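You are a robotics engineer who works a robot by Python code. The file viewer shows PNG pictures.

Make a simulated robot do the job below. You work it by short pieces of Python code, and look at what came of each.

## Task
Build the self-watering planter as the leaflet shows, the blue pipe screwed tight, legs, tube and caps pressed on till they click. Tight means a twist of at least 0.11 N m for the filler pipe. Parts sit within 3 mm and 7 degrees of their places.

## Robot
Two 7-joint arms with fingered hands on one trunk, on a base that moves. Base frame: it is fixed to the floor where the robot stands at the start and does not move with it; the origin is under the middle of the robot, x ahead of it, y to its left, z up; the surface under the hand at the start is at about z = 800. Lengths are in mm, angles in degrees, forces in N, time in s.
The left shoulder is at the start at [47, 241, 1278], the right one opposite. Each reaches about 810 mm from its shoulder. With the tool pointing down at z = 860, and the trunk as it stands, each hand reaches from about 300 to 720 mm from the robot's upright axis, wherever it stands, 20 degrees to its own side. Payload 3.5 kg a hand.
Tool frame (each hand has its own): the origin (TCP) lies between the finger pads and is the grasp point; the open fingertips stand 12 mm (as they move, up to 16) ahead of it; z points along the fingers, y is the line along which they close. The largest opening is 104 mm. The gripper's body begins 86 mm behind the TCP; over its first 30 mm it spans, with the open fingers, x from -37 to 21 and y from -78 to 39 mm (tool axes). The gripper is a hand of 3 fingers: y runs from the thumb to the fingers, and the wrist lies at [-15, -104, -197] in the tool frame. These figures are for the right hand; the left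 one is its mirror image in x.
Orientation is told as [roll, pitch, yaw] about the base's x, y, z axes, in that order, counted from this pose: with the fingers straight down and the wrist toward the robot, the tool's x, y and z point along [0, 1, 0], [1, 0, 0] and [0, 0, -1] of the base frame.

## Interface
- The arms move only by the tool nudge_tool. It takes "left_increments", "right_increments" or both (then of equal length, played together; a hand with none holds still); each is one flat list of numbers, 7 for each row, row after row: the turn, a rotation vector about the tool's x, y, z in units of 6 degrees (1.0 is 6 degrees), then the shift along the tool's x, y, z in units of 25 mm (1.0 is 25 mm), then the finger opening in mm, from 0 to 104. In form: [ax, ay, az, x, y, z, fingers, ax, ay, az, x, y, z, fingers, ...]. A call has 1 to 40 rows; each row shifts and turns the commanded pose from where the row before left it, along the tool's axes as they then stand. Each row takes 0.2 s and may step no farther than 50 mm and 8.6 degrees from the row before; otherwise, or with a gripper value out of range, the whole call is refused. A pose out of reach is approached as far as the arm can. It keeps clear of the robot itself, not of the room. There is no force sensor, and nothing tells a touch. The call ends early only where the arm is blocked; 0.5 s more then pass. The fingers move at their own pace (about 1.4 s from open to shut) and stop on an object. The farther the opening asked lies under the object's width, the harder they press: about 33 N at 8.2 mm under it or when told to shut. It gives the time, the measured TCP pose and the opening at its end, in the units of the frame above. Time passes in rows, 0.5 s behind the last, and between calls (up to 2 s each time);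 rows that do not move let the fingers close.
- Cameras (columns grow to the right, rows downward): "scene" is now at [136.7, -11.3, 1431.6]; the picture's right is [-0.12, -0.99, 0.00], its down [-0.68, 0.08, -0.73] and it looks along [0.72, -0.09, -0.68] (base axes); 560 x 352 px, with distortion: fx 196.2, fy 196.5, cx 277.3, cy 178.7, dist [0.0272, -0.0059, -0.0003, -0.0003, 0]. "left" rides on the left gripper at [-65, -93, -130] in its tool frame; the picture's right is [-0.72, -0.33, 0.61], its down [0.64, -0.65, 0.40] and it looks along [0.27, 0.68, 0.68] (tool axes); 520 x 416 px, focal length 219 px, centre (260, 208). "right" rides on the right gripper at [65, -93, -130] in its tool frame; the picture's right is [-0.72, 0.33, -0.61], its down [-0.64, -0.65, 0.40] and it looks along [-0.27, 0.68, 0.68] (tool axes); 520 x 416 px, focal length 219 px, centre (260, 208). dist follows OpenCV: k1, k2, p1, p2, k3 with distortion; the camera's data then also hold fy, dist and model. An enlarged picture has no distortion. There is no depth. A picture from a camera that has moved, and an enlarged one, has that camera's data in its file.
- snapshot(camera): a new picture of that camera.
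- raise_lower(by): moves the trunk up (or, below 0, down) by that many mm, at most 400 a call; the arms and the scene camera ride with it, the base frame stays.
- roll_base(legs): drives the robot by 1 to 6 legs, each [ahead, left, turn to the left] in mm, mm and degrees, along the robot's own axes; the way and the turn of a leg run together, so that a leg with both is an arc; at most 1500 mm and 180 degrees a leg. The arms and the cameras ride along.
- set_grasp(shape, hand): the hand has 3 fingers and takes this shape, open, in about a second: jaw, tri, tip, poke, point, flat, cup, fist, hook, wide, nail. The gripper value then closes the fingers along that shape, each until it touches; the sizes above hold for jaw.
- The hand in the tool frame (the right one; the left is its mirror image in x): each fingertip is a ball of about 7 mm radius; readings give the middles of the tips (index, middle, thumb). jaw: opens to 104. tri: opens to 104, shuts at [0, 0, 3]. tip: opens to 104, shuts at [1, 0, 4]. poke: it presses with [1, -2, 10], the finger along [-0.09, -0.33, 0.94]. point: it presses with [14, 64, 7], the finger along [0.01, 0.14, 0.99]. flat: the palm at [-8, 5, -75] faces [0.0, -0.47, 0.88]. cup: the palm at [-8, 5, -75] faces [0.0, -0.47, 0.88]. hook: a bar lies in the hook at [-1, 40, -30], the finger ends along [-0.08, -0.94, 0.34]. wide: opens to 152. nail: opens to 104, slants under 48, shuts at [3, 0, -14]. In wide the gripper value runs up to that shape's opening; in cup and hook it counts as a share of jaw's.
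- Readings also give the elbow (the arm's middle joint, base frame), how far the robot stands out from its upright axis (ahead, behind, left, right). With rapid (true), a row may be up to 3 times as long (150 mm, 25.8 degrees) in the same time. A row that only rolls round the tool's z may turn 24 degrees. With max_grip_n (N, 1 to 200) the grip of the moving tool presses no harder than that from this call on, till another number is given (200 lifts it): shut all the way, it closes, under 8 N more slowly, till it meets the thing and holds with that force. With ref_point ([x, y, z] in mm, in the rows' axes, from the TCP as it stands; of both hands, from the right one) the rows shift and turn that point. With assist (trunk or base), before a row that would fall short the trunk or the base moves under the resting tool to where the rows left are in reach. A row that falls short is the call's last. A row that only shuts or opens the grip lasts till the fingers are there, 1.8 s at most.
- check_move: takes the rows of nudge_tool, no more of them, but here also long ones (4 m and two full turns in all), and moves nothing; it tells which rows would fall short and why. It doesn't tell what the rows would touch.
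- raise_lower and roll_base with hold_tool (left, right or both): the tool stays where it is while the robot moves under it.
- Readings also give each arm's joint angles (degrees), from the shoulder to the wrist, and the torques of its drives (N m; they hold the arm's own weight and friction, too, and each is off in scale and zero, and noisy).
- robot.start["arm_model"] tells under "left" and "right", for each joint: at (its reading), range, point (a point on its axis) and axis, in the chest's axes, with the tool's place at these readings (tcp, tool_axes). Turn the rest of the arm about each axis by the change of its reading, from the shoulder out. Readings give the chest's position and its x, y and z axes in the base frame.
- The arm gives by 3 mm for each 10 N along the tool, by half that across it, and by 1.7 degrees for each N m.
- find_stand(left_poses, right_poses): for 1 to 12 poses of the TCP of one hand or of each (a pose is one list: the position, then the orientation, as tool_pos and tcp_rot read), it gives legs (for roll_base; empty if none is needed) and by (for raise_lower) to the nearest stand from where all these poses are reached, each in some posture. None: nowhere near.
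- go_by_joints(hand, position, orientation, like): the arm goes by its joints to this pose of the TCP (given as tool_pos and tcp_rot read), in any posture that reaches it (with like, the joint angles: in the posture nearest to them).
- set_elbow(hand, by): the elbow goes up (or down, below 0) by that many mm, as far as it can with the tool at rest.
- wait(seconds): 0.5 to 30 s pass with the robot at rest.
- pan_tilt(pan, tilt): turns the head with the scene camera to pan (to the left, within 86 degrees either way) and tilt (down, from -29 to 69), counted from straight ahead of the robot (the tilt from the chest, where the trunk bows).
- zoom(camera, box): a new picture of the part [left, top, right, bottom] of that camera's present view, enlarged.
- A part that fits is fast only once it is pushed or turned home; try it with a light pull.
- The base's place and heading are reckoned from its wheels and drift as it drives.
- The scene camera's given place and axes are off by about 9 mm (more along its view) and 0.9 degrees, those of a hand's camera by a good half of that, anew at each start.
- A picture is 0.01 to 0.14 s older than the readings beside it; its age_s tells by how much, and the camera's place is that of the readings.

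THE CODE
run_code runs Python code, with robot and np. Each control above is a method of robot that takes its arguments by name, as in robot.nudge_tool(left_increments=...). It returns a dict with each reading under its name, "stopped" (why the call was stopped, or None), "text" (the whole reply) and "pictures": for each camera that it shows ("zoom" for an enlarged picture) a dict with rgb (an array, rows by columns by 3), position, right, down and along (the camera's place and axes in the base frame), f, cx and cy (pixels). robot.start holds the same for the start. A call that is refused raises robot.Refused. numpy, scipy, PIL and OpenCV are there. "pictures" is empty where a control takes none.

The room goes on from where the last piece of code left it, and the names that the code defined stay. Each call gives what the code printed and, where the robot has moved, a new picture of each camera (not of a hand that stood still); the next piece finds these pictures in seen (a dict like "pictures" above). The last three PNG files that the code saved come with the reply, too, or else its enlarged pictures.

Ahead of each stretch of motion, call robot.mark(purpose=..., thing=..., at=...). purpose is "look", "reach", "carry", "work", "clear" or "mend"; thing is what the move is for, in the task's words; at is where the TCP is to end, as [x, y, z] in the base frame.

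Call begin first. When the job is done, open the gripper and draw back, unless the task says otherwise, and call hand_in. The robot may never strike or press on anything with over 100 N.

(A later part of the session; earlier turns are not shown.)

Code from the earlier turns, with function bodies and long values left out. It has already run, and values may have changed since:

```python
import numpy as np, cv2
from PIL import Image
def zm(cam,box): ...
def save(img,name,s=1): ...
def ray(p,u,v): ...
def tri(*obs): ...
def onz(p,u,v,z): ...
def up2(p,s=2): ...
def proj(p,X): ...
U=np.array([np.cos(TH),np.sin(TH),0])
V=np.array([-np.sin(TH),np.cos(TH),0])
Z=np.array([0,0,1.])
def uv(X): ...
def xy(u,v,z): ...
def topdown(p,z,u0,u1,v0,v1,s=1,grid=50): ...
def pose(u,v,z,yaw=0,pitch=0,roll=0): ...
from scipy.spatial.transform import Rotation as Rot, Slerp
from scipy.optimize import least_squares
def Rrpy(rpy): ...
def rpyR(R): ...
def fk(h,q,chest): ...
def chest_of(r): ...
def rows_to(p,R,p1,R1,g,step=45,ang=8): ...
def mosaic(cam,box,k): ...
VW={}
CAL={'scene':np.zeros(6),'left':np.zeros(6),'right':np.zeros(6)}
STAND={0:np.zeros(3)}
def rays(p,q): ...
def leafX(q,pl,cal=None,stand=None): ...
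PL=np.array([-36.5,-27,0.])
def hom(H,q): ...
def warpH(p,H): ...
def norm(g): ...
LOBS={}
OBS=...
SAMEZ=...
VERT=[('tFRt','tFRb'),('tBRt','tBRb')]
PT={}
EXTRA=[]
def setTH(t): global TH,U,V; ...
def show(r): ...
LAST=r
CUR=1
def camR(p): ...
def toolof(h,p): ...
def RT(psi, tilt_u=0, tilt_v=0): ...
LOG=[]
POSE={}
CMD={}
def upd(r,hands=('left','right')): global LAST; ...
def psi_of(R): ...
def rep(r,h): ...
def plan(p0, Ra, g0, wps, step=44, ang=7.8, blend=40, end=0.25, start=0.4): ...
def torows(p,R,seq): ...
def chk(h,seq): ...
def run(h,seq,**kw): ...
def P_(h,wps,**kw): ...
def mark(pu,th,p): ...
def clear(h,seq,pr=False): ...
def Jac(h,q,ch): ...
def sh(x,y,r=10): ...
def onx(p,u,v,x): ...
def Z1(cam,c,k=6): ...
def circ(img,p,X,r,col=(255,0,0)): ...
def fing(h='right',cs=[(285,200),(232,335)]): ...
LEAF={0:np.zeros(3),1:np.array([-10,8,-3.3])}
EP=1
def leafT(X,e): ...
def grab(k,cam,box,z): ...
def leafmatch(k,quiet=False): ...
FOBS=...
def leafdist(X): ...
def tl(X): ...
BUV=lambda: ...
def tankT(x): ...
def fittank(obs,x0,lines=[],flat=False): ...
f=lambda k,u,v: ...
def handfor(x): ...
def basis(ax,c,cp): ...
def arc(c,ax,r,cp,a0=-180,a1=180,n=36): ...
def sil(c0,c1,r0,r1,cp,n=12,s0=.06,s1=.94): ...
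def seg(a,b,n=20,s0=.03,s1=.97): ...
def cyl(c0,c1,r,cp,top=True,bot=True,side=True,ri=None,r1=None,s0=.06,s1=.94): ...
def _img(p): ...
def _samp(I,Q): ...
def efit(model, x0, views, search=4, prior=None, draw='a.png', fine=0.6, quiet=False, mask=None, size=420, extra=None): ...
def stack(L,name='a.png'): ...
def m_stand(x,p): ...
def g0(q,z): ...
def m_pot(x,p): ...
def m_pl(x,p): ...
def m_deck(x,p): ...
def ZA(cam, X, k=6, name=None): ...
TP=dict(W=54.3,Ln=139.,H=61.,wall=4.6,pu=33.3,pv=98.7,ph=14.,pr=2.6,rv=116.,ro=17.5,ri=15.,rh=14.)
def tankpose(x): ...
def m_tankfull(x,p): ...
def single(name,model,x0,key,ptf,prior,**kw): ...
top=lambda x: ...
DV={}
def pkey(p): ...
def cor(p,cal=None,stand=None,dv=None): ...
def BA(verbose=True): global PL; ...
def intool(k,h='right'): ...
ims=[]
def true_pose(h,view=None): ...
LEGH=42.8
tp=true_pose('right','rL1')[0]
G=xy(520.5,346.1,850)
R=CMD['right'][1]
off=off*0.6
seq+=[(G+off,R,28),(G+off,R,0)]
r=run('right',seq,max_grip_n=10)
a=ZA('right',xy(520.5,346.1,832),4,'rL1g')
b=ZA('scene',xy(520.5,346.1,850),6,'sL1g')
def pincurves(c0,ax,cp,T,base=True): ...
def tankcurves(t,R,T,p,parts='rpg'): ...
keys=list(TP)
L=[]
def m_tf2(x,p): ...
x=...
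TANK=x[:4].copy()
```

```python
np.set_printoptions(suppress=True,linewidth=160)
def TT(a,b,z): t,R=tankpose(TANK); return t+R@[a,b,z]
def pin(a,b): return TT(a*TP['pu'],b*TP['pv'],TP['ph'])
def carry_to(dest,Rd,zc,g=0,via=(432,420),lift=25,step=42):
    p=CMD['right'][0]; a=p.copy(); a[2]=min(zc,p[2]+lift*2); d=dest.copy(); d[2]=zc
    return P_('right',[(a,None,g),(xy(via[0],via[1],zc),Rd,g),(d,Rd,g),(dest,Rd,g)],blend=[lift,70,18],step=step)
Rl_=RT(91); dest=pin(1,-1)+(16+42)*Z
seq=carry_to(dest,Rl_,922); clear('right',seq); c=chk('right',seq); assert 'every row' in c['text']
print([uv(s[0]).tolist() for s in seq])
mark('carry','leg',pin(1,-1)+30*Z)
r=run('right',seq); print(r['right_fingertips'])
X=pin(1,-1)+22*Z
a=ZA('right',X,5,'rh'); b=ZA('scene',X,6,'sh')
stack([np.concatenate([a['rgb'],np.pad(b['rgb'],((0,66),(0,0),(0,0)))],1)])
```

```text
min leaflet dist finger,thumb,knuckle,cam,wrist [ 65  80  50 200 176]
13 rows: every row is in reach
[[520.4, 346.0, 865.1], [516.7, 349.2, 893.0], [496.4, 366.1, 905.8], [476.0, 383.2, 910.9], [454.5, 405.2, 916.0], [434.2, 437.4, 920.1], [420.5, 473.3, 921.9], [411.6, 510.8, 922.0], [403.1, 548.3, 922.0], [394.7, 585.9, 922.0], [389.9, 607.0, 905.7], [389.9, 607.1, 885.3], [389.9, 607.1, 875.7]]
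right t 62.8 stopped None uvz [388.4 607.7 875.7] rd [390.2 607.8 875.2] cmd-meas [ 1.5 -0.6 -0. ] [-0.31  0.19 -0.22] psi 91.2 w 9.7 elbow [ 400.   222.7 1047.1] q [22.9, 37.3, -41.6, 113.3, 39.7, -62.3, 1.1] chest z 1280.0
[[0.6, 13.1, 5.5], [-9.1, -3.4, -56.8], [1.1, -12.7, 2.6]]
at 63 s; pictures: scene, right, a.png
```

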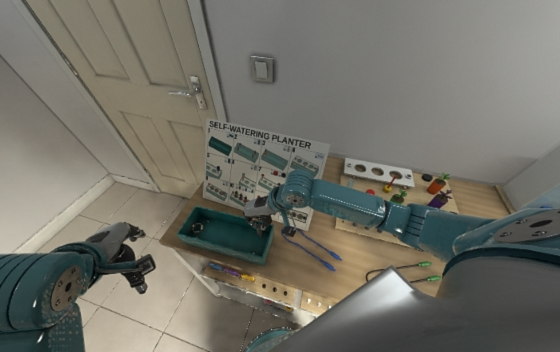

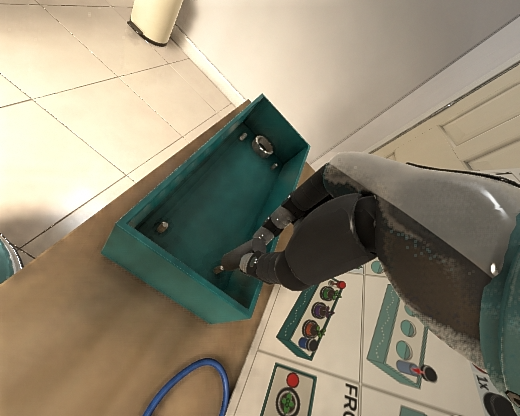

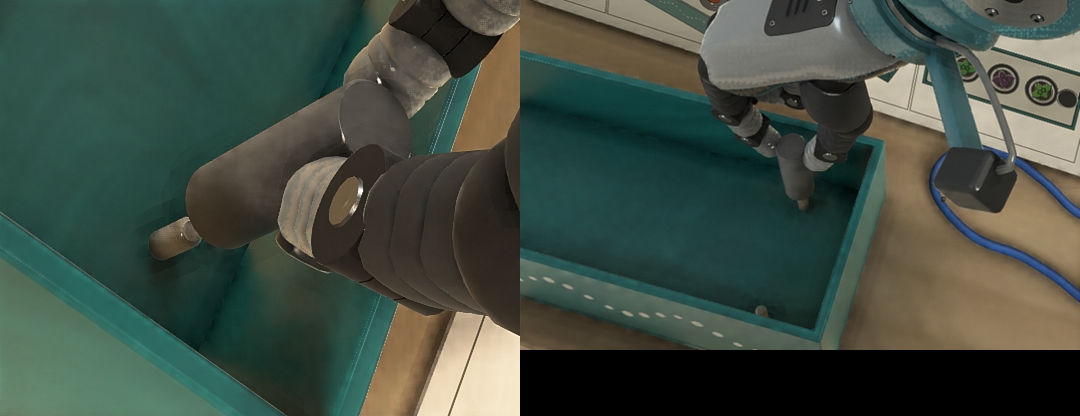

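```python
def segdist2(o,D,a,b):
    # distance of rays (o,D unit) to segment a-b, and depth along ray
    best=None
    for s in np.linspace(0,1,9):
        c=a+s*(b-a); t=D@(c-o); d=np.linalg.norm(c-o-t[:,None]*D,axis=1)
        best=(d,t) if best is None else (np.minimum(d,best[0]),np.where(d<best[0],t,best[1]))
    return best
def handcaps(h='right'):
    I,M,T=[np.array(x) for x in LAST[h+'_fingertips']]; s=1 if h=='right' else -1; gT=np.clip((-T[1]-8)/52,0,1); gI=np.clip((I[1]-7)/52,0,1)
    IP=T+np.array([0,-14+12*gT,-21]); MC=np.array([0,-36-12*gT,-48]); C=[(T,IP,10.5),(IP,MC,12),(MC,np.array([0,-28,-80.]),15),(np.array([0,-32,-62.]),np.array([0,-28,-85.]),22),(np.array([-4*s,-55,-135.]),np.array([-4*s,25,-75.]),30),(np.array([-15*s,-104,-197.]),np.array([-10*s,-60,-145.]),50),(np.array([65*s,-100,-135.]),np.array([20*s,-85,-160.]),14)]
    for F in ([I,M] if M[2]>-20 else [I]):
        Dp=F+np.array([0,12-11*gI,-9-4*gI]); Pp=F+np.array([0,26-24*gI,-29-5*gI]); C+=[(F,Dp,8),(Dp,Pp,9),(Pp,np.array([F[0],38,-65.]),11)]
    return C
def handmask(p,X,Q,h='right'):
    t,R=POSE[h]; o=p['position']; D=X-o; dist=np.linalg.norm(D,axis=1); D=D/dist[:,None]; ok=np.ones(len(X),bool)
    for k,(a,b,r) in enumerate(handcaps(h)):
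        if p['cam']==h and k in(5,6): continue
        d,tt=segdist2(o,D,t+R@a,t+R@b); ok&=~((d<r)&(tt<dist+2)&(tt>0))
    return ok
def wallmask(p,X,Q):
    t,R=tankpose(TANK); o=R.T@(p['position']-t); Y=(X-t)@R; W,Ln=TP['W']-TP['wall'],TP['Ln']-TP['wall']
    ins=(abs(Y[:,0])<W-.5)&(abs(Y[:,1])<Ln-.5)&(Y[:,2]<TP['H']); s=(TP['H']-Y[:,2])/(o[2]-Y[:,2]); E=Y+s[:,None]*(o-Y)
    return ~ins|((abs(E[:,0])<W-.7)&(abs(E[:,1])<Ln-.7))
def bothmask(p,X,Q): return handmask(p,X,Q)&wallmask(p,X,Q)
TPARTS='rpg'
def regtank(L=None,hand=True,search=2.5):
    global TANK
    a=ZA('scene',TT(0,0,35),4.6,'ts'); DV.pop(pkey(VW['ts']),None); a=cor(VW['ts'])
    x=efit(lambda x,p:tankcurves(*tankpose(x),TP,p,TPARTS+'b'),TANK,[a],search=search,prior=[99,99,.4,99],draw=L,mask=bothmask,quiet=True,fine=.6)
    print('tank',x.round(2),'moved',(x-TANK).round(2)); TANK=x.copy(); TANK[2]=800.
    DV[pkey(VW['ts'])]=np.r_[camR(VW['ts']).T@((800-x[2])*Z),0,0,0]
    if hand:
        ZA('right',TT(0,0,40),1.6,'tr'); DV.pop(pkey(VW['tr']),None); a=cor(VW['tr'])
        y=efit(lambda x,p:tankcurves(*tankpose(x),TP,p,TPARTS),TANK,[a],search=2.5,prior=[99,99,99,.03],draw=L,mask=bothmask,quiet=True,fine=.7)
        e=xy(*(TANK-y)[:3]); DV[pkey(VW['tr'])]=np.r_[camR(VW['tr']).T@e,0,0,0]; print('hand cam offset',uv(e),'yaw',(y-TANK)[3].round(2))
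def axis_of(x): v=xy(np.tan(np.radians(x[3])),np.tan(np.radians(x[4])),1); return v/np.linalg.norm(v)
def m_held(h,r,r1=None,**kw): return lambda x,p: cyl(xy(*x[:3]),xy(*x[:3])+h*axis_of(x),r,p['position'],r1=r1,**kw)
L=[]; regtank(L); rh,sh_=cor(VW['rh']),cor(VW['sh'])
xl=efit(m_held(LEGH,7.97),[*uv(POSE['right'][0]-42*Z),0,0],[rh,sh_],search=4,draw=L,mask=handmask,fine=.5)
xl1=efit(m_held(LEGH,7.97),xl,[rh],search=0,draw=None,mask=handmask,fine=.4)
def m_pin(x,p): return pincurves(xy(x[0],x[1],800+TP['fl']),Z,p['position'],TP)[:3]
xp=efit(m_pin,uv(pin(1,-1))[:2],[rh],search=1.5,draw=L,fine=.4); print('pin model',uv(pin(1,-1)),'tcp',uv(true_pose('right','rh')[0]))
stack([np.concatenate(L[:2],1),np.concatenate(L[2:],1)])
```

```text
tank [355.37 704.45 799.77   0.98] moved [ 0.04  0.14 -0.23 -0.02]
hand cam offset [ 1.7  0.1 -1.1] yaw -0.01
[387.23 606.39 833.13   0.58   2.84] ['45/72 0.22', '46/72 0.20']
[388.29 608.22 829.61   1.21   4.49] ['42/72 0.14']
[389.77 607.01] ['18/18 0.05']
pin model [389.9 607.2 817.7] tcp [390.1 607.8 874.6]
at 63 s; pictures: a.png
```

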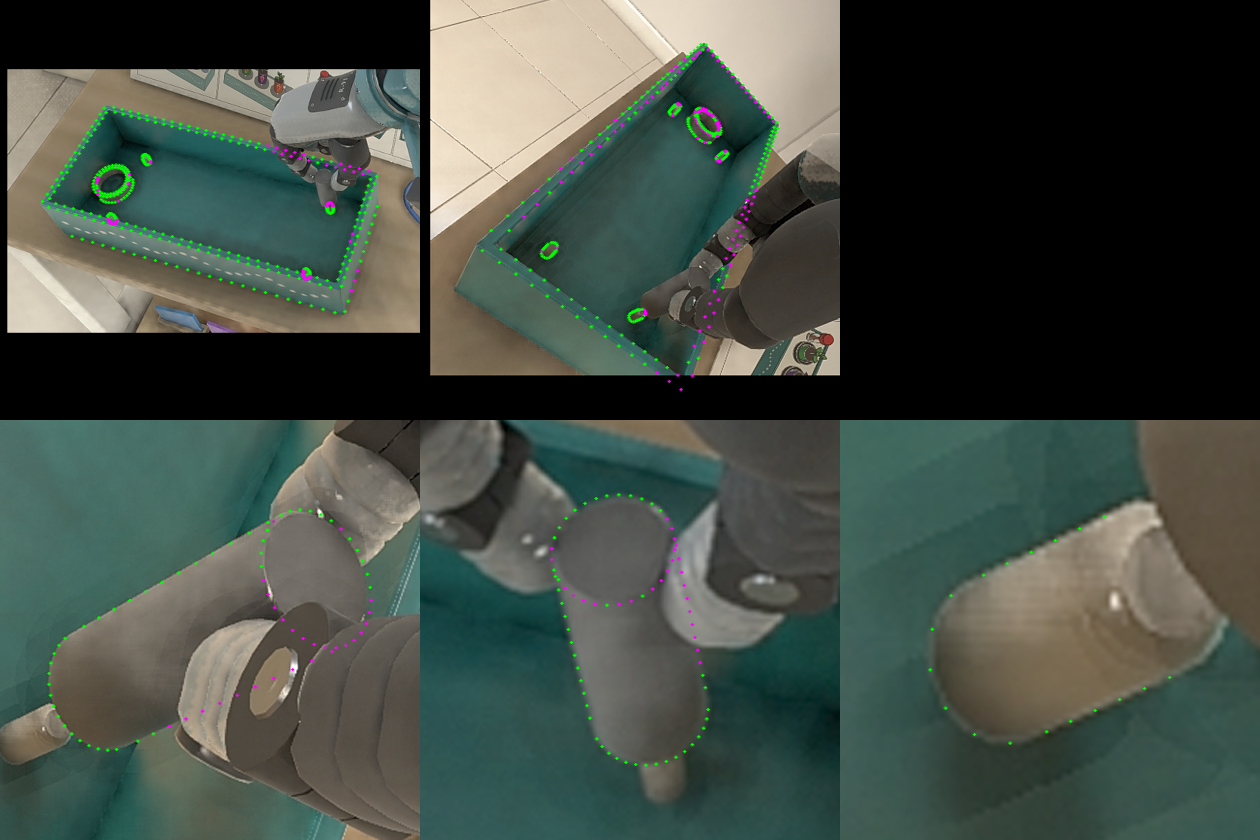

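```python
def m_held(h,r,r1=None,top=(80,280),ri=None,s1=.94):
    def m(x,p):
        c0=xy(*x[:3]); ax=axis_of(x); c1=c0+h*ax; o=cyl(c0,c1,r,p['position'],r1=r1,top=False,s1=s1)
        if top: o.append(arc(c1,ax,r1 or r,p['position'],top[0],top[1],22))
        if ri: o.append(arc(c1,ax,ri,p['position'],-175,175,28))
        return o
    return m
xl=efit(m_held(42.6,7.97),xl,[rh,sh_],search=0,draw=None,mask=handmask,fine=.5)
def aligned(x,T,h='right',k=1.):
    B=xy(*x[:3]); a=axis_of(x); Rr=Rot.from_rotvec(k*np.cross(a,Z)).as_matrix(); p,R=CMD[h]
    return T+Rr@(p-B),Rr@R
T=xy(*xp,800+TP['ph']); p1,R1=aligned(xl,T)
seq=P_('right',[(p1+5*Z,R1,0)],step=6)+[(p1+k*Z,R1,0) for k in(2.5,0.5,-1.5,-3.5,-6)]
mark('work','leg',p1-12*Z)
r=run('right',seq); print(r['right_fingertips'],r['right_joint torques'])
def heldfit(model,x0,X,L=None,reg=True,search=3,prior=None,kr=5,views='rs',fine=.5):
    if reg: regtank(None)
    vs=[]
    if 'r' in views: vs.append(ZA('right',X,kr,'rh'))
    if 's' in views: vs.append(ZA('scene',X,6,'sh'))
    return efit(model,x0,vs,search=search,draw=L,mask=bothmask,fine=fine,prior=prior)
L=[]; xl=heldfit(m_held(42.6,7.97),[*xp,812,0,0],T+15*Z,L); print('tcp',uv(true_pose('right','rh')[0])); stack(L)
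```

```text
[387.23 606.36 833.21   0.33   2.78] ['46/62 0.14', '46/62 0.18']
right t 65.1 stopped None uvz [392.4 606.8 857.7] rd [392.6 605.9 858.3] cmd-meas [-0.2 -1.1 -3.5] [-0.24 -0.23 -0.12] psi 91.1 w 10.9 elbow [ 390.   214.  1044.8] q [20.0, 38.1, -41.4, 111.0, 39.5, -55.4, -1.2] chest z 1280.1
[[1.1, 10.4, 3.9], [-8.9, -2.5, -56.9], [0.8, -14.3, 3.3]] [4.23, 4.15, 1.37, 2.91, -0.07, -0.11, -0.04]
tank [355.39 704.44 799.7    0.97] moved [ 0.02 -0.01 -0.3  -0.02]
hand cam offset [ 0.6 -0.8 -0.4] yaw -0.1
[389.99 605.73 817.63   0.85  -0.02] ['47/62 0.11', '45/62 0.17']
tcp [393.  606.  857.3]
at 65 s; pictures: scene, right, a.png
```

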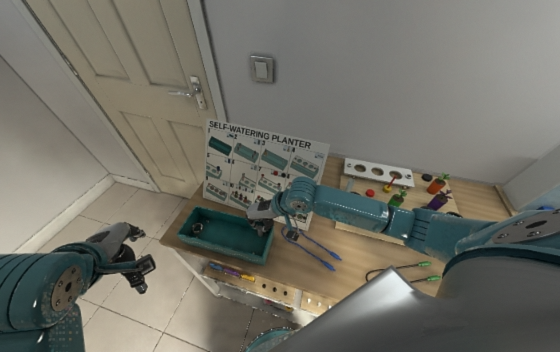

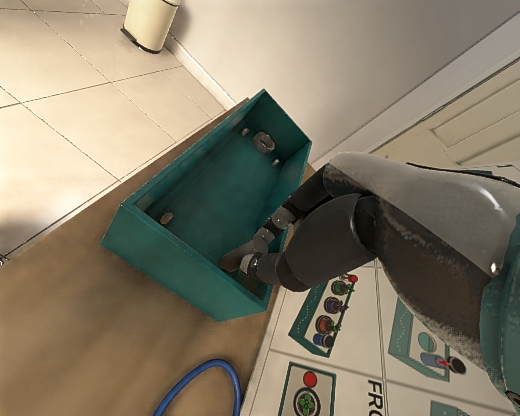

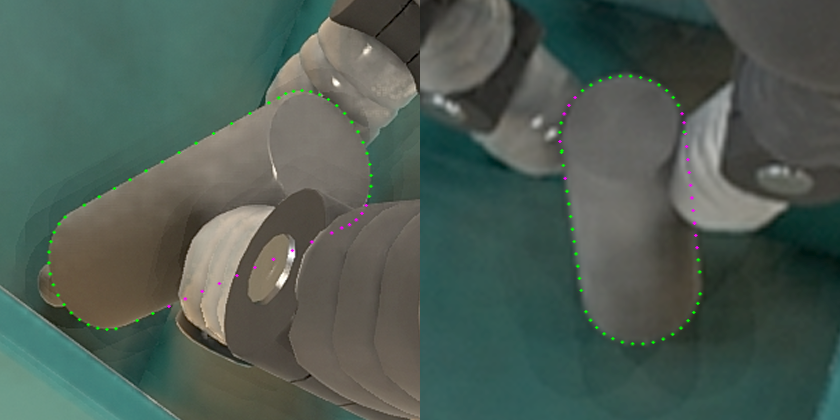

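```python
p,R=CMD['right']; mark('mend','leg',p+7*Z)
r=run('right',[(p+3.5*Z,R,0),(p+7*Z+0.7*V,R,0)]); print(r['right_fingertips'],r['right_joint torques'])
L=[]; xl=heldfit(m_held(42.6,7.97),[*xp,819,0,0],T+15*Z,L); print('tcp',uv(true_pose('right','rh')[0]))
xp2=efit(m_pin,xp,[cor(VW['rh'])],search=0,draw=L,fine=.4,prior=[1,1]); stack([np.concatenate(L,1)])
```

```text
right t 66.0 stopped None uvz [391.8 605.3 861.2] rd [393.  606.5 861.6] cmd-meas [0.4 1.  0. ] [ 0.01 -0.26 -0.16] psi 91.2 w 9.0 elbow [ 392.9  213.9 1047.8] q [20.3, 38.2, -41.2, 111.7, 39.6, -56.4, -0.8] chest z 1280.0
[[1.0, 12.6, 3.9], [-9.1, -3.1, -58.7], [0.3, -14.1, 2.5]] [6.7, 3.85, 3.16, 4.23, 0.03, 0.52, -0.02]
tank [355.42 704.46 799.77   0.97] moved [ 0.04  0.02 -0.23  0.  ]
hand cam offset [ 0.8  0.3 -0. ] yaw 0.01
[390.24 605.6  819.89   0.17   0.43] ['47/62 0.08', '45/62 0.22']
tcp [392.5 605.6 861.2]
[389.7  606.74] ['12/18 0.16']
at 66 s; pictures: scene, right, a.png
```

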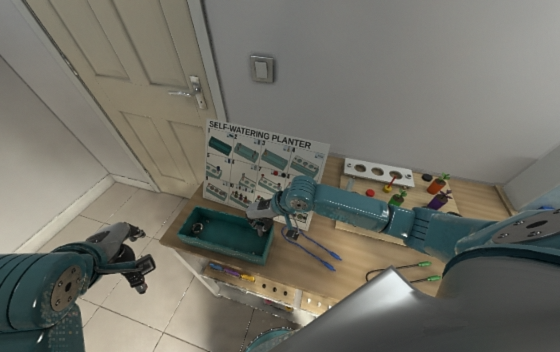

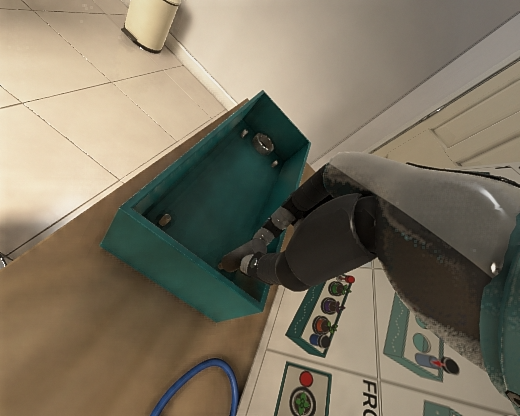

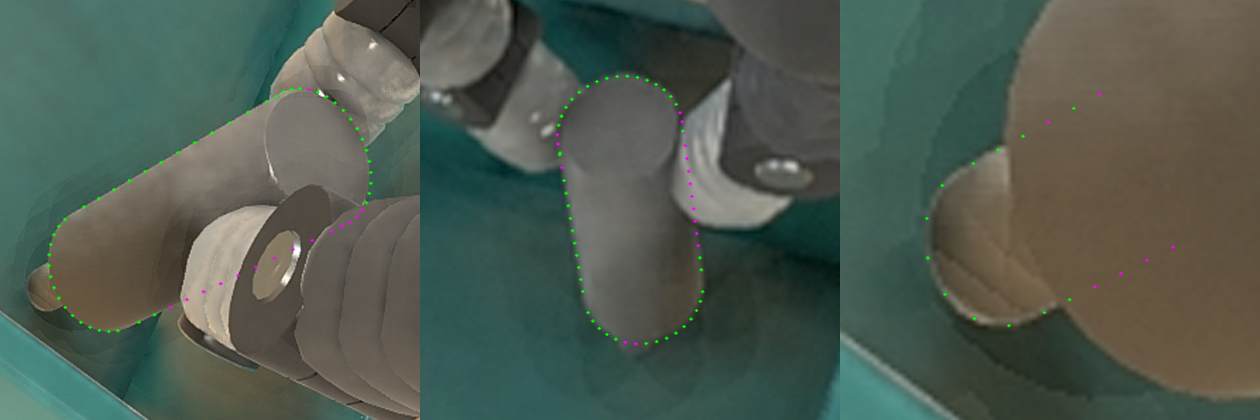

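```python
p,R=CMD['right']; p1=p+xy(-0.5,1.5,0); mark('work','leg',p1-14*Z)
r=run('right',[(p1+k*Z,R,0) for k in(0,-1,-2,-3.5,-5,-6.5)]); print(r['right_fingertips'],r['right_joint torques'])
L=[]; xl=heldfit(m_held(42.6,7.97),[*xp,815,0,0],T+15*Z,L); print('tcp',uv(true_pose('right','rh')[0])); stack(L)
```

```text
right t 67.4 stopped None uvz [391.9 608.  855.8] rd [391.9 607.7 856.3] cmd-meas [-0.2 -0.1 -1.1] [ 0.07 -0.19 -0.25] psi 91.2 w 10.1 elbow [ 393.7  216.  1042.6] q [20.3, 37.6, -41.6, 110.5, 39.3, -55.6, -1.3] chest z 1280.0
[[1.0, 12.6, 3.9], [-9.2, -3.3, -56.8], [0.3, -14.1, 2.5]] [6.1, 2.78, 2.81, 4.2, 0.01, 0.65, -0.03]
tank [355.33 704.46 799.71   0.97] moved [-0.09 -0.01 -0.29 -0.  ]
hand cam offset [ 0.7 -0.  -0.4] yaw 0.13
[390.03 607.48 814.87  -0.14  -0.27] ['46/62 0.10', '42/62 0.14']
tcp [392.6 608.  855.4]
at 67 s; pictures: scene, right, a.png
```

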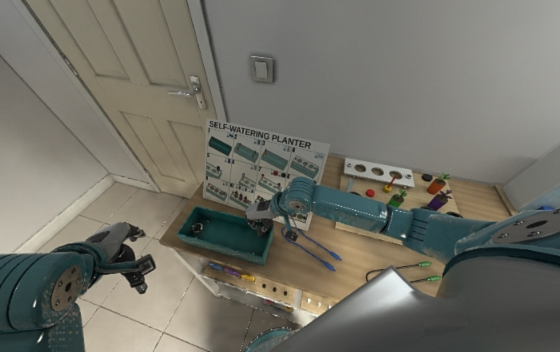

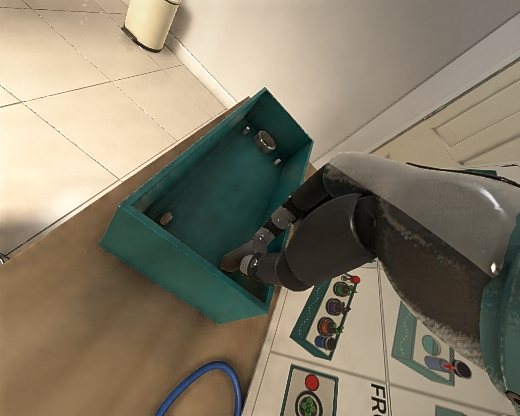

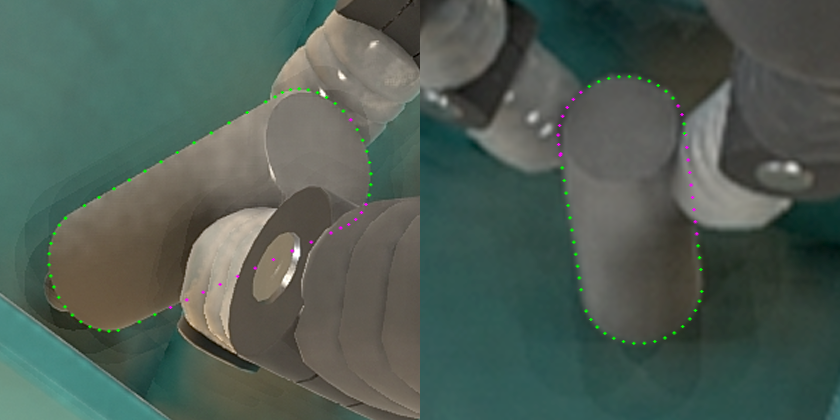

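```python
p,R=CMD['right']; mark('work','leg',p-11*Z)
r=run('right',[(p+k*Z,R,0) for k in(-2,-4.5,-7,-9,-10.5)]); print(r['right_fingertips'],r['right_joint torques'])
L=[]; xl=heldfit(m_held(42.6,7.97),[*xp,808,0,0],T+10*Z,L); print('tcp',uv(true_pose('right','rh')[0])); stack(L)
```

```text
right t 68.9 stopped None uvz [392.3 607.7 845.8] rd [393.  608.4 845.9] cmd-meas [-0.6  0.1 -1.6] [ 0.06 -0.24 -0.25] psi 91.2 w 11.1 elbow [ 390.8  215.6 1041.5] q [19.8, 37.2, -42.0, 108.9, 39.0, -54.1, -2.1] chest z 1280.1
[[1.2, 11.4, 4.1], [-9.2, -3.3, -56.8], [0.3, -14.1, 2.5]] [4.64, 3.22, 2.04, 3.9, 0.03, 0.54, -0.04]
tank [355.45 704.56 799.58   0.96] moved [ 0.12  0.1  -0.42 -0.01]
hand cam offset [0.2 0.1 0.1] yaw 0.05
[390.18 607.09 805.92  -0.34   0.73] ['36/62 0.18', '46/62 0.22']
tcp [392.5 607.8 846. ]
at 69 s; pictures: scene, right, a.png
```

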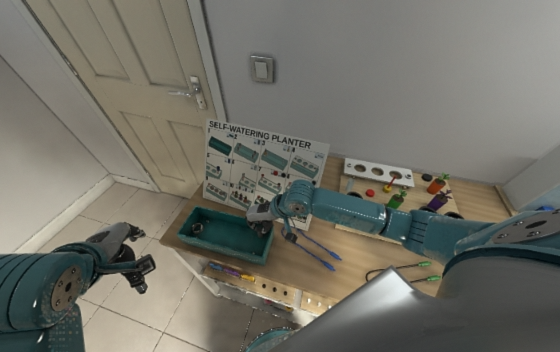

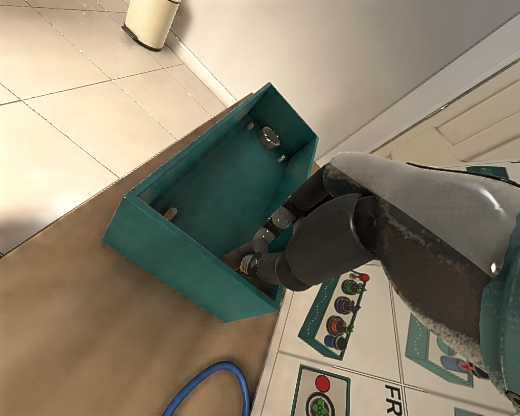

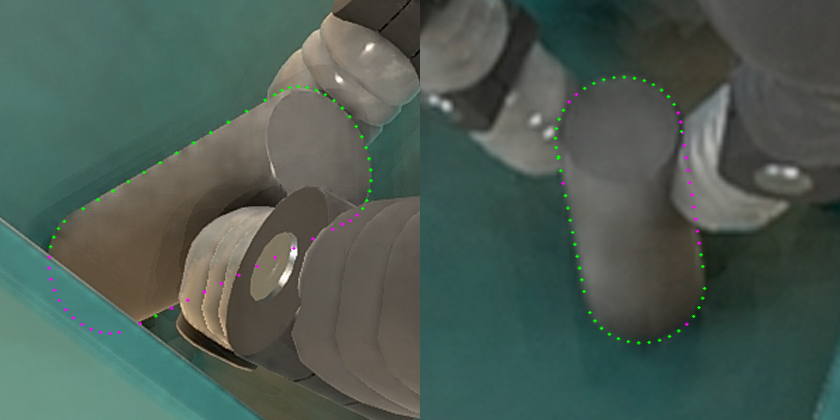

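```python
p,R=CMD['right']; mark('work','leg',p-7*Z); pneutral=p+1.5*Z
r=run('right',[(p+k*Z,R,0) for k in(0,-2,-4,-6,-7)],max_grip_n=25); print(r['right_fingertips'],r['right_joint torques'])
L=[]; xl=heldfit(m_held(42.6,7.97),[*xp,806,0,0],T+10*Z,L); print('tcp',uv(true_pose('right','rh')[0]))
A0=ZA('scene',T+10*Z,6)['rgb']
r=run('right',[(pneutral+k*Z,R,0) for k in(-4,0,2,3.5)]); print(r['right_fingertips'],r['right_joint torques'])
A1=ZA('scene',T+10*Z,6)['rgb']
save(np.concatenate([A0[60:330,150:420],A1[60:330,150:420],np.clip(128+2*(A1.astype(int)-A0),0,255)[60:330,150:420]],1),'a.png',1.6)
```

```text
right t 70.0 stopped None uvz [392.6 608.2 845.1] rd [392.8 607.7 846.1] cmd-meas [-0.9 -0.3 -7.9] [-0.28  0.09 -0.19] psi 91.2 w 8.4 elbow [ 390.3  213.5 1038.4] q [19.6, 37.1, -42.1, 108.6, 38.6, -53.5, -2.2] chest z 1279.4
[[1.2, 9.4, 4.3], [-8.2, -3.3, -58.1], [-0.6, -13.3, 3.5]] [1.85, 2.59, -0.55, 1.17, 0.2, 0.06, -0.07]
tank [355.39 704.66 799.63   0.96] moved [-0.06  0.1  -0.37  0.01]
hand cam offset [ 0.3  0.2 -0.5] yaw 0.09
[390.09 607.2  806.36  -0.97   0.18] ['33/62 0.19', '44/62 0.21']
tcp [392.9 608.4 844.6]
right t 71.2 stopped None uvz [393.  607.4 847.3] rd [392.  607.6 848.5] cmd-meas [-1.3  0.5  1.9] [ 0.19 -0.18 -0.16] psi 91.2 w 8.2 elbow [ 389.8  213.  1042.9] q [19.7, 37.4, -41.9, 109.5, 38.8, -54.4, -1.7] chest z 1280.5
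[[1.2, 9.4, 4.3], [-8.2, -3.3, -58.1], [-0.6, -13.3, 3.5]] [8.69, 3.84, 4.61, 6.14, 0.08, 1.03, -0.02]
at 71 s; pictures: scene, a.png
```

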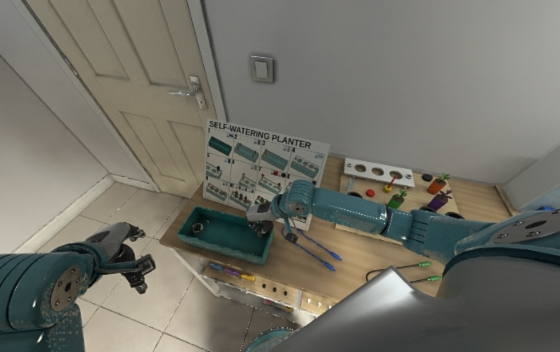

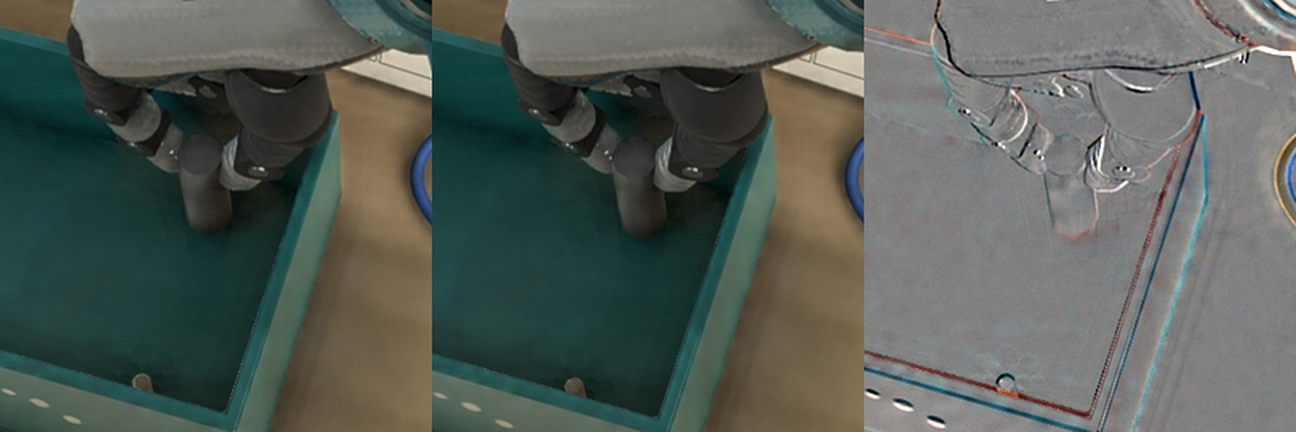

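```python
def force(h='right',r=None,ref=None):
    r=r or LAST; J=Jac(h,r[h+'_joint angles'],chest_of(r)); d=np.array(r[h+'_joint torques'])-np.array(ref); return uv(np.linalg.lstsq(J[:3].T,d,rcond=None)[0])
def mean_pose(h='right'):
    l=[x for x in LOG if x['h']==h][-1]; return (l['cam'][0]*1.2+l['rd'][0]+l['fk'][0]*.7+CMD[h][0]*1.2)/4.1
def fetch_seq(pre,dest,Rd,zc,g,via=(432,420),step=42):
    # pre: waypoints that clear the last part; then over the via point to dest
    p=pre[-1][0]; a=p.copy(); a[2]=zc; d=dest.copy(); d[2]=max(zc,dest[2]); R=pre[-1][1]
    w=list(pre)+[(a,R,g),(xy(via[0],via[1],zc),Rot.from_matrix([R,Rd]).mean().as_matrix(),g)]+([(d,Rd,g)] if d[2]>dest[2]+1 else [])+[(dest,Rd,g)]
    return P_('right',w,blend=[4]*len(pre)+[22,70,22],step=step)
def safe_run(seq,h='right',**kw):
    c=robot.check_move(**{h+'_increments':torows(*CMD[h],seq)}); assert 'every row' in c['text'],c['text']; return run(h,seq,**kw)
def locate(model,x0,X,prior,k=3.5,L=None,search=3):
    v=ZA('right',X,k,'rp'); e=mean_pose()-POSE['right'][0]; v['position']=v['position']+e
    return efit(model,x0,[v],search=search,prior=prior,draw=L,mask=handmask,fine=.6,size=300),POSE['right'][0]+e
def pick_leg(name,Rk,L):
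    X=PT[name]; x,tp=locate(m_stand,[*uv(X)[:2],808.2,850.9,7.97],X-20*Z,[99,99,.3,.3,.1],L=L)
    assert np.hypot(*(x[:2]-uv(X)[:2]))<3.5
    G=xy(x[0],x[1],850)-Rk@[0.8,0,0]+(CMD['right'][0]-tp); mark('reach','leg',G)
    run('right',P_('right',[(G,Rk,27)],step=10)+[(G,Rk,0)],max_grip_n=10); print(LAST['right_fingertips']); assert 6<LAST['right_width']<17
def carry_leg(a,b,Rd,gap=18):
    dest=pin(a,b)+(gap+42)*Z-Rd@[1.,0,0]; seq=carry_to(dest,Rd,924); clear('right',seq); mark('carry','leg',pin(a,b)+30*Z); safe_run(seq)
p,R=CMD['right']; Rk=RT(60); L=[]
mark('clear','leg',pneutral+50*Z)
seq=[(pneutral,R,0),(pneutral+1.5*V,R,21)]; run('right',seq)
X=PT['leg2']; dest=X.copy(); dest[2]=877
mark('reach','leg',X)
seq=fetch_seq([(pneutral+2*V+14*Z,R,22)],dest,Rk,895,28); clear('right',seq); safe_run(seq)
pick_leg('leg2',Rk,L)
carry_leg(-1,-1,RT(91),gap=22)
T=pin(-1,-1); xl=heldfit(m_held(42.6,7.97),[*uv(POSE['right'][0]-42*Z),0,0],T+35*Z,L,search=4); print('tcp',uv(true_pose('right','rh')[0]),'pin',uv(T)); stack([np.concatenate([cv2.resize(L[0],(420,420)),L[1]],1)])
```

```text
right t 72.0 stopped None uvz [391.9 608.2 846.9] rd [393.1 610.3 846.8] cmd-meas [-0.2  1.2 -1.2] [-0.04 -0.1  -0.16] psi 91.2 w 14.8 elbow [ 389.9  219.  1039.1] q [19.9, 37.0, -42.1, 108.9, 38.6, -54.3, -1.9] chest z 1280.6
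min leaflet dist finger,thumb,knuckle,cam,wrist [ 50  78  61 201 165]
right t 75.2 stopped None uvz [522.  306.3 877.9] rd [522.5 306.9 878.7] cmd-meas [-1.7 -0.2 -0.9] [ 0.02  0.09 -0.04] psi 60.0 w 29.0 elbow [ 319.7    6.3 1180.8] q [-53.5, 58.3, 29.5, 119.0, 62.4, -34.7, -6.2] chest z 1278.3
[520.92 305.96 808.19 850.92   7.97] ['50/72 0.09']
right t 78.1 stopped None uvz [520.4 305.1 848.5] rd [520.8 305.  849.7] cmd-meas [-0.3 -0.1  0.6] [ 0.1   0.14 -0.05] psi 60.0 w 10.5 elbow [ 310.    13.4 1154.4] q [-46.7, 55.2, 21.6, 114.2, 61.2, -33.6, -10.6] chest z 1282.0
[[0.5, 10.6, 3.8], [-7.8, -4.6, -51.8], [0.0, -15.5, 3.0]]
min leaflet dist finger,thumb,knuckle,cam,wrist [ 74  89  70 233 204]
right t 81.1 stopped None uvz [324.1 606.7 881.6] rd [324.  607.2 880.7] cmd-meas [ 1.1 -0.4  0.1] [ 0.19  0.19 -0.23] psi 91.2 w 10.0 elbow [ 359.4  231.8 1018. ] q [15.9, 29.6, -40.9, 121.9, 28.0, -71.4, 5.2] chest z 1280.1
tank [354.88 704.08 799.81   0.78] moved [-0.52 -0.58 -0.19 -0.18]
hand cam offset [ 0.1  0.4 -0.7] yaw 0.02
[323.89 606.48 841.27   0.3   -1.99] ['45/62 0.08', '38/62 0.19']
tcp [324.2 607.1 880.9] pin [324.2 606.3 817.7]
at 81 s; pictures: scene, right, a.png
```

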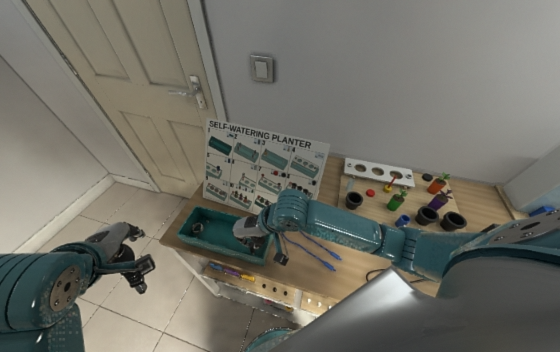

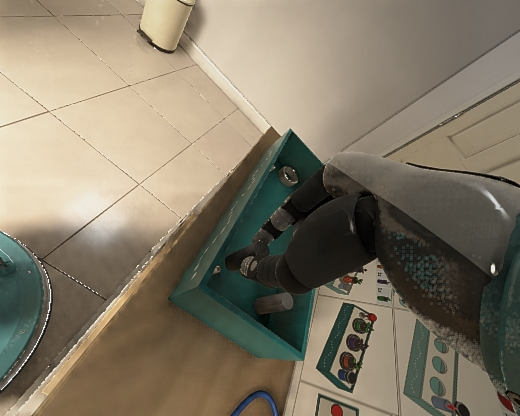

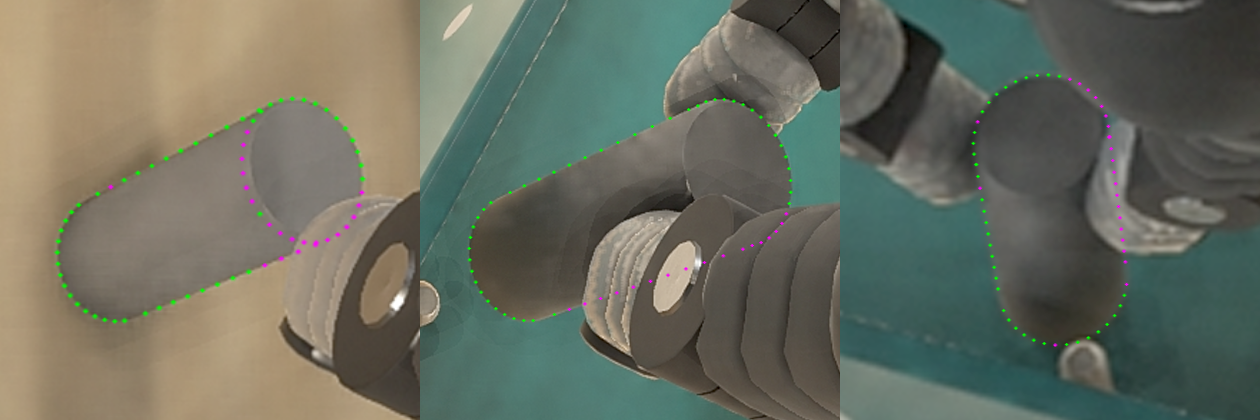

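```python
def inhand(x,view='rh'):
    t,R=true_pose('right',view); return R.T@(xy(*x[:3])-t),R.T@axis_of(x)
def predict(IH,view='tr'):
    t,R=true_pose('right',view); B=t+R@IH[0]; a=R@IH[1]; return np.r_[B@U,B@V,B[2],np.degrees(np.arctan(a@U/a[2])),np.degrees(np.arctan(a@V/a[2]))]
def refit(model,IH,X,L,pr=(.3,.3,.3,.7,.7),**kw):
    regtank(); x0=predict(IH); x=heldfit(model,x0,X,L,reg=False,search=0,prior=list(pr),**kw); print(' pred',x0.round(2),'tcp',uv(true_pose('right','tr')[0])); return x
def leg_on(a,b,xl,L):
    M=m_held(42.6,7.97); IH=inhand(xl); T=pin(a,b); p1,R1=aligned(xl,T); mark('work','leg',p1-12*Z)
    run('right',P_('right',[(p1+2.8*Z,R1,0)],step=7))
    x=refit(M,IH,T+20*Z,L); T=pin(a,b); e=T-xy(*x[:3]); print(' off',uv(e)); assert -5<e[2]<-.5 and np.hypot(e[0],e[1])<3
    p,R=CMD['right']; p1=p+e
    run('right',[(p1+k*Z,R,0) for k in(-e[2]-.3,1,-.5,-2,-3.5,-5)])
    x=refit(M,inhand(x),T+15*Z,L,pr=(.3,.3,1,.7,.7)); print(' depth on pin',round(T[2]-x[2],1),LAST['right_fingertips']); return x
L=[]; xl=leg_on(-1,-1,xl,L); stack([np.concatenate(L,1)[::1]]); im=Image.open('a.png'); im.resize((im.width*3//4,im.height*3//4)).save('a.png')
```

```text
right t 82.6 stopped None uvz [324.6 606.8 860.5] rd [326.1 605.  861.1] cmd-meas [-0.2  0.3  0.5] [-0.26  0.05 -0.19] psi 91.2 w 10.0 elbow [ 355.9  235.7 1014. ] q [15.6, 28.8, -42.0, 118.5, 26.9, -69.9, 4.4] chest z 1280.1
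tank [354.85 704.13 799.79   0.79] moved [-0.03  0.05 -0.21  0.01]
hand cam offset [ 0.6 -0.3 -0.5] yaw -0.02
[324.78 604.49 820.91   0.15  -0.5 ] ['32/62 0.06', '26/62 0.19']
 pred [324.98 604.86 820.39   0.13  -0.46] tcp [325.2 606.5 860. ]
 off [-1.5  1.4 -3.2]
right t 84.3 stopped None uvz [323.  607.8 854.2] rd [324.9 609.3 853.1] cmd-meas [-0.1  0.7 -1.5] [-0.09 -0.01 -0.16] psi 91.2 w 10.2 elbow [ 352.8  230.8 1010.8] q [15.3, 28.3, -42.4, 117.1, 26.5, -68.7, 4.0] chest z 1280.1
tank [354.83 704.11 799.85   0.8 ] moved [-0.02 -0.02 -0.15  0.01]
hand cam offset [ 1.   0.6 -0.9] yaw 0.01
[322.23 605.31 821.71   4.67  -1.4 ] ['8/62 0.22', '6/62 0.21']
 pred [325.27 605.32 820.54   0.15  -0.5 ] tcp [324.1 608.3 853.4]
 depth on pin -4.0 [[0.5, 10.6, 3.8], [-7.9, -2.7, -57.7], [2.9, -14.1, 3.2]]
at 84 s; pictures: scene, right, a.png
```

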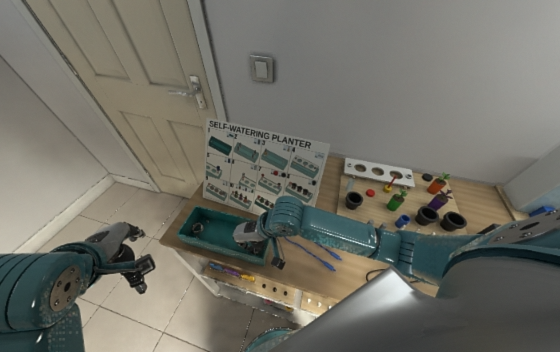

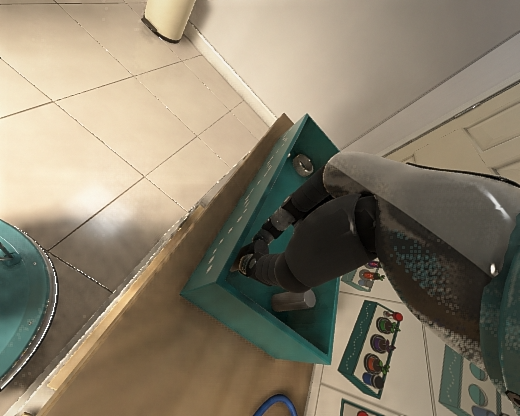

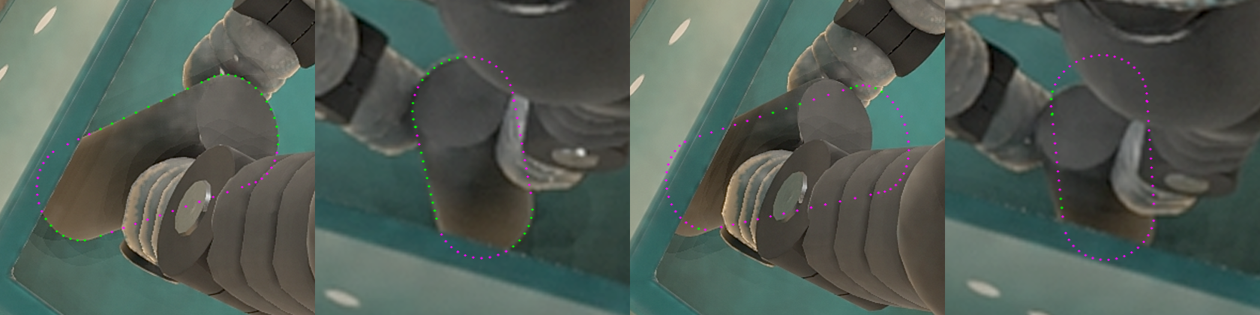

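```python
def true_pose(h,view=None):
    if view is None: return POSE[h]
    p,R=toolof(h,VW[view]); return p+camR(VW[view])@DV.get(pkey(VW[view]),np.zeros(6))[:3],R
M=m_held(42.6,7.97); L=[]; T=pin(-1,-1)
xl=heldfit(M,[324.2,606.3,813.8,0,0],T+20*Z,L,search=2,prior=[1,1,1,2,2]); print(uv(T),LAST['right_joint torques']); stack(L)
```

```text
tank [354.83 704.1  799.85   0.8 ] moved [ 0.   -0.01 -0.15  0.  ]
hand cam offset [ 1.   0.5 -0.7] yaw 0.0
[323.49 606.29 814.68  -1.12  -0.15] ['23/62 0.09', '16/62 0.22']
[323.3 605.8 817.7] [4.99, 1.49, 2.01, 4.85, 0.0, 0.52, -0.02]
at 84 s; pictures: a.png
```

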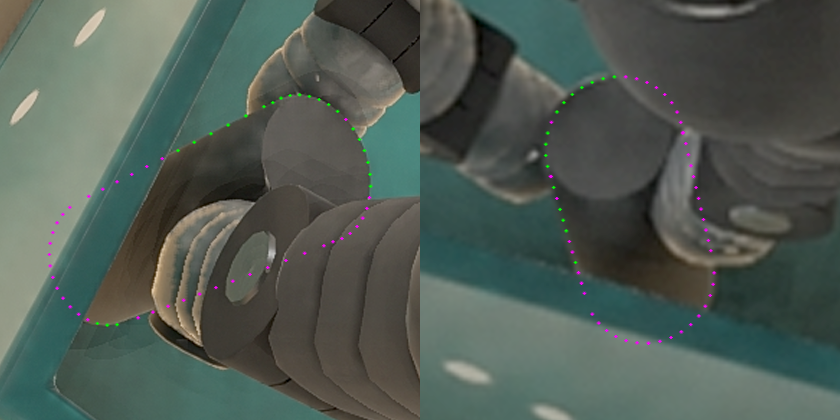

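```python
def leg_home(x,grip=22,over=7.5):
    p,R=CMD['right']; t=true_pose('right','tr')[0]; pn=p.copy(); pn[2]=t[2]-(x[2]-805.9); mark('work','leg',pn)
    r=run('right',P_('right',[(pn-over*Z,R,0)],step=3,end=.5,start=.7),max_grip_n=grip); print(' press',r['right_fingertips'],r['right_joint torques'])
    regtank(); print(' tcp',uv(true_pose('right','tr')[0]),'neutral z',pn[2].round(1)); z0=true_pose('right','tr')[0][2]
    r=run('right',[(pn+k*Z,R,0) for k in(-4,-.5,2,3.5)]); print(' pull',r['right_fingertips'],r['right_joint torques'])
    regtank(); print(' tcp rel. tank',uv(true_pose('right','tr')[0]),'rise',(true_pose('right','tr')[0][2]-z0).round(1))
    return pn
pn=leg_home(xl)
L=[]; xl=heldfit(M,[*uv(T)[:2],806,0,0],T+20*Z,L,search=1.5,prior=[.3,.3,2,1,1],reg=False); stack(L)
```

```text
right t 85.7 stopped None uvz [323.1 609.7 843.9] rd [323.8 609.4 844. ] cmd-meas [-0.1 -1.2 -6.7] [-0.58  0.1  -0.2 ] psi 91.2 w 8.9 elbow [ 348.8  236.4 1010.1] q [14.8, 28.1, -42.8, 115.3, 26.0, -66.6, 3.3] chest z 1280.1
 press [[1.2, 9.1, 3.7], [-7.9, -2.7, -57.7], [-0.1, -15.7, 3.1]] [2.02, 1.81, -0.8, 0.35, -0.24, -0.02, -0.14]
tank [354.87 704.23 799.77   0.79] moved [ 0.04  0.12 -0.23 -0.01]
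hand cam offset [ 1.3  0.  -0.6] yaw -0.02
 tcp [324.4 609.7 843.3] neutral z 844.7
right t 86.8 stopped None uvz [323.3 609.6 846.2] rd [324.7 609.1 845.6] cmd-meas [-0.4 -1.2  2.1] [-0.02 -0.   -0.15] psi 91.1 w 8.3 elbow [ 348.2  234.9 1012.5] q [15.0, 28.1, -42.8, 115.9, 26.0, -67.6, 3.7] chest z 1278.9
 pull [[1.2, 9.1, 3.7], [-7.9, -2.7, -57.7], [-0.1, -15.7, 3.1]] [7.6, 0.06, 3.03, 6.9, -0.06, 1.15, 0.09]
tank [354.79 704.34 799.8    0.73] moved [-0.08  0.12 -0.2  -0.06]
hand cam offset [ 0.3 -1.2 -0.2] yaw -0.0
 tcp rel. tank [323.6 608.5 845.9] rise 2.6
[323.07 605.77 806.89  -0.4   -0.22] ['19/62 0.08', '12/62 0.25']
at 87 s; pictures: scene, right, a.png
```

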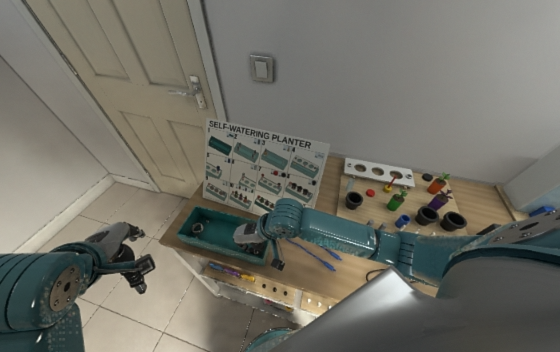

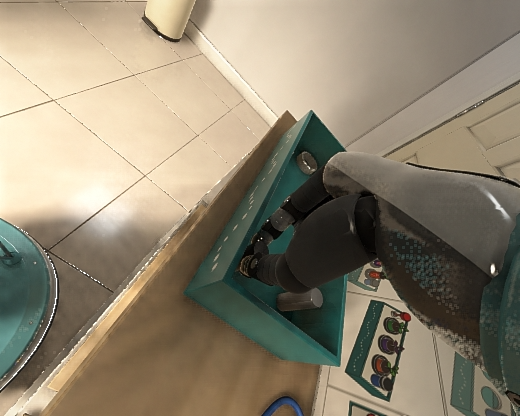

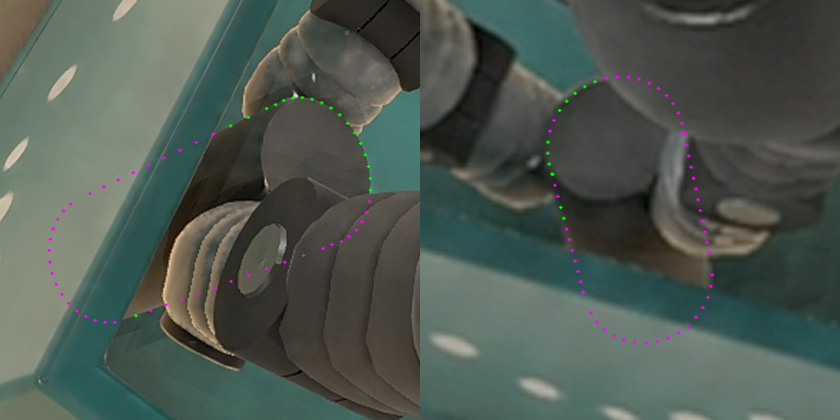

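```python
def tank6(L=None):
    a=ZA('scene',TT(0,0,35),4.6,'ts')
    x=efit(lambda x,p:tankcurves(*tankT(x),TP,p,TPARTS+'b'),[*TANK[:3],0,0,TANK[3]],[a],search=0,prior=[1,1,9,9,9,1],draw=L,mask=bothmask,quiet=True,fine=1.)
    t,R=tankT(x); print('tank6',x.round(2),'corner z FL,BL,BR,FR',[round(float((t+R@[a_*55,b_*140,0])[2]),1) for a_,b_ in[(-1,1),(1,1),(1,-1),(-1,-1)]]); return x
tank6()
p,R=CMD['right']; A0=ZA('right',T+35*Z,3)['rgb']
r=run('right',[(p+2*Z,R,0),(p+4*Z,R,0)]); print(r['right_joint torques']); tank6()
A1=ZA('right',T+39*Z,3)['rgb']; save(np.concatenate([A0,A1],1),'a.png')
```

```text
tank6 [354.52 704.16 800.39  -0.15   0.07   0.67] corner z FL,BL,BR,FR [800.1, 800.0, 800.7, 800.8]
right t 87.4 stopped None uvz [322.1 607.9 850.4] rd [324.3 609.5 851. ] cmd-meas [0.8 0.5 1.8] [-0.07 -0.   -0.05] psi 91.0 w 8.4 elbow [ 350.6  232.5 1010.8] q [15.2, 28.1, -42.6, 116.6, 26.1, -68.3, 4.0] chest z 1279.1
[8.0, -0.28, 2.89, 6.91, -0.07, 1.07, 0.08]
tank6 [354.62 704.25 802.91  -1.22   0.04   0.71] corner z FL,BL,BR,FR [800.0, 799.9, 805.9, 805.9]
at 87 s; pictures: scene, right, a.png
```

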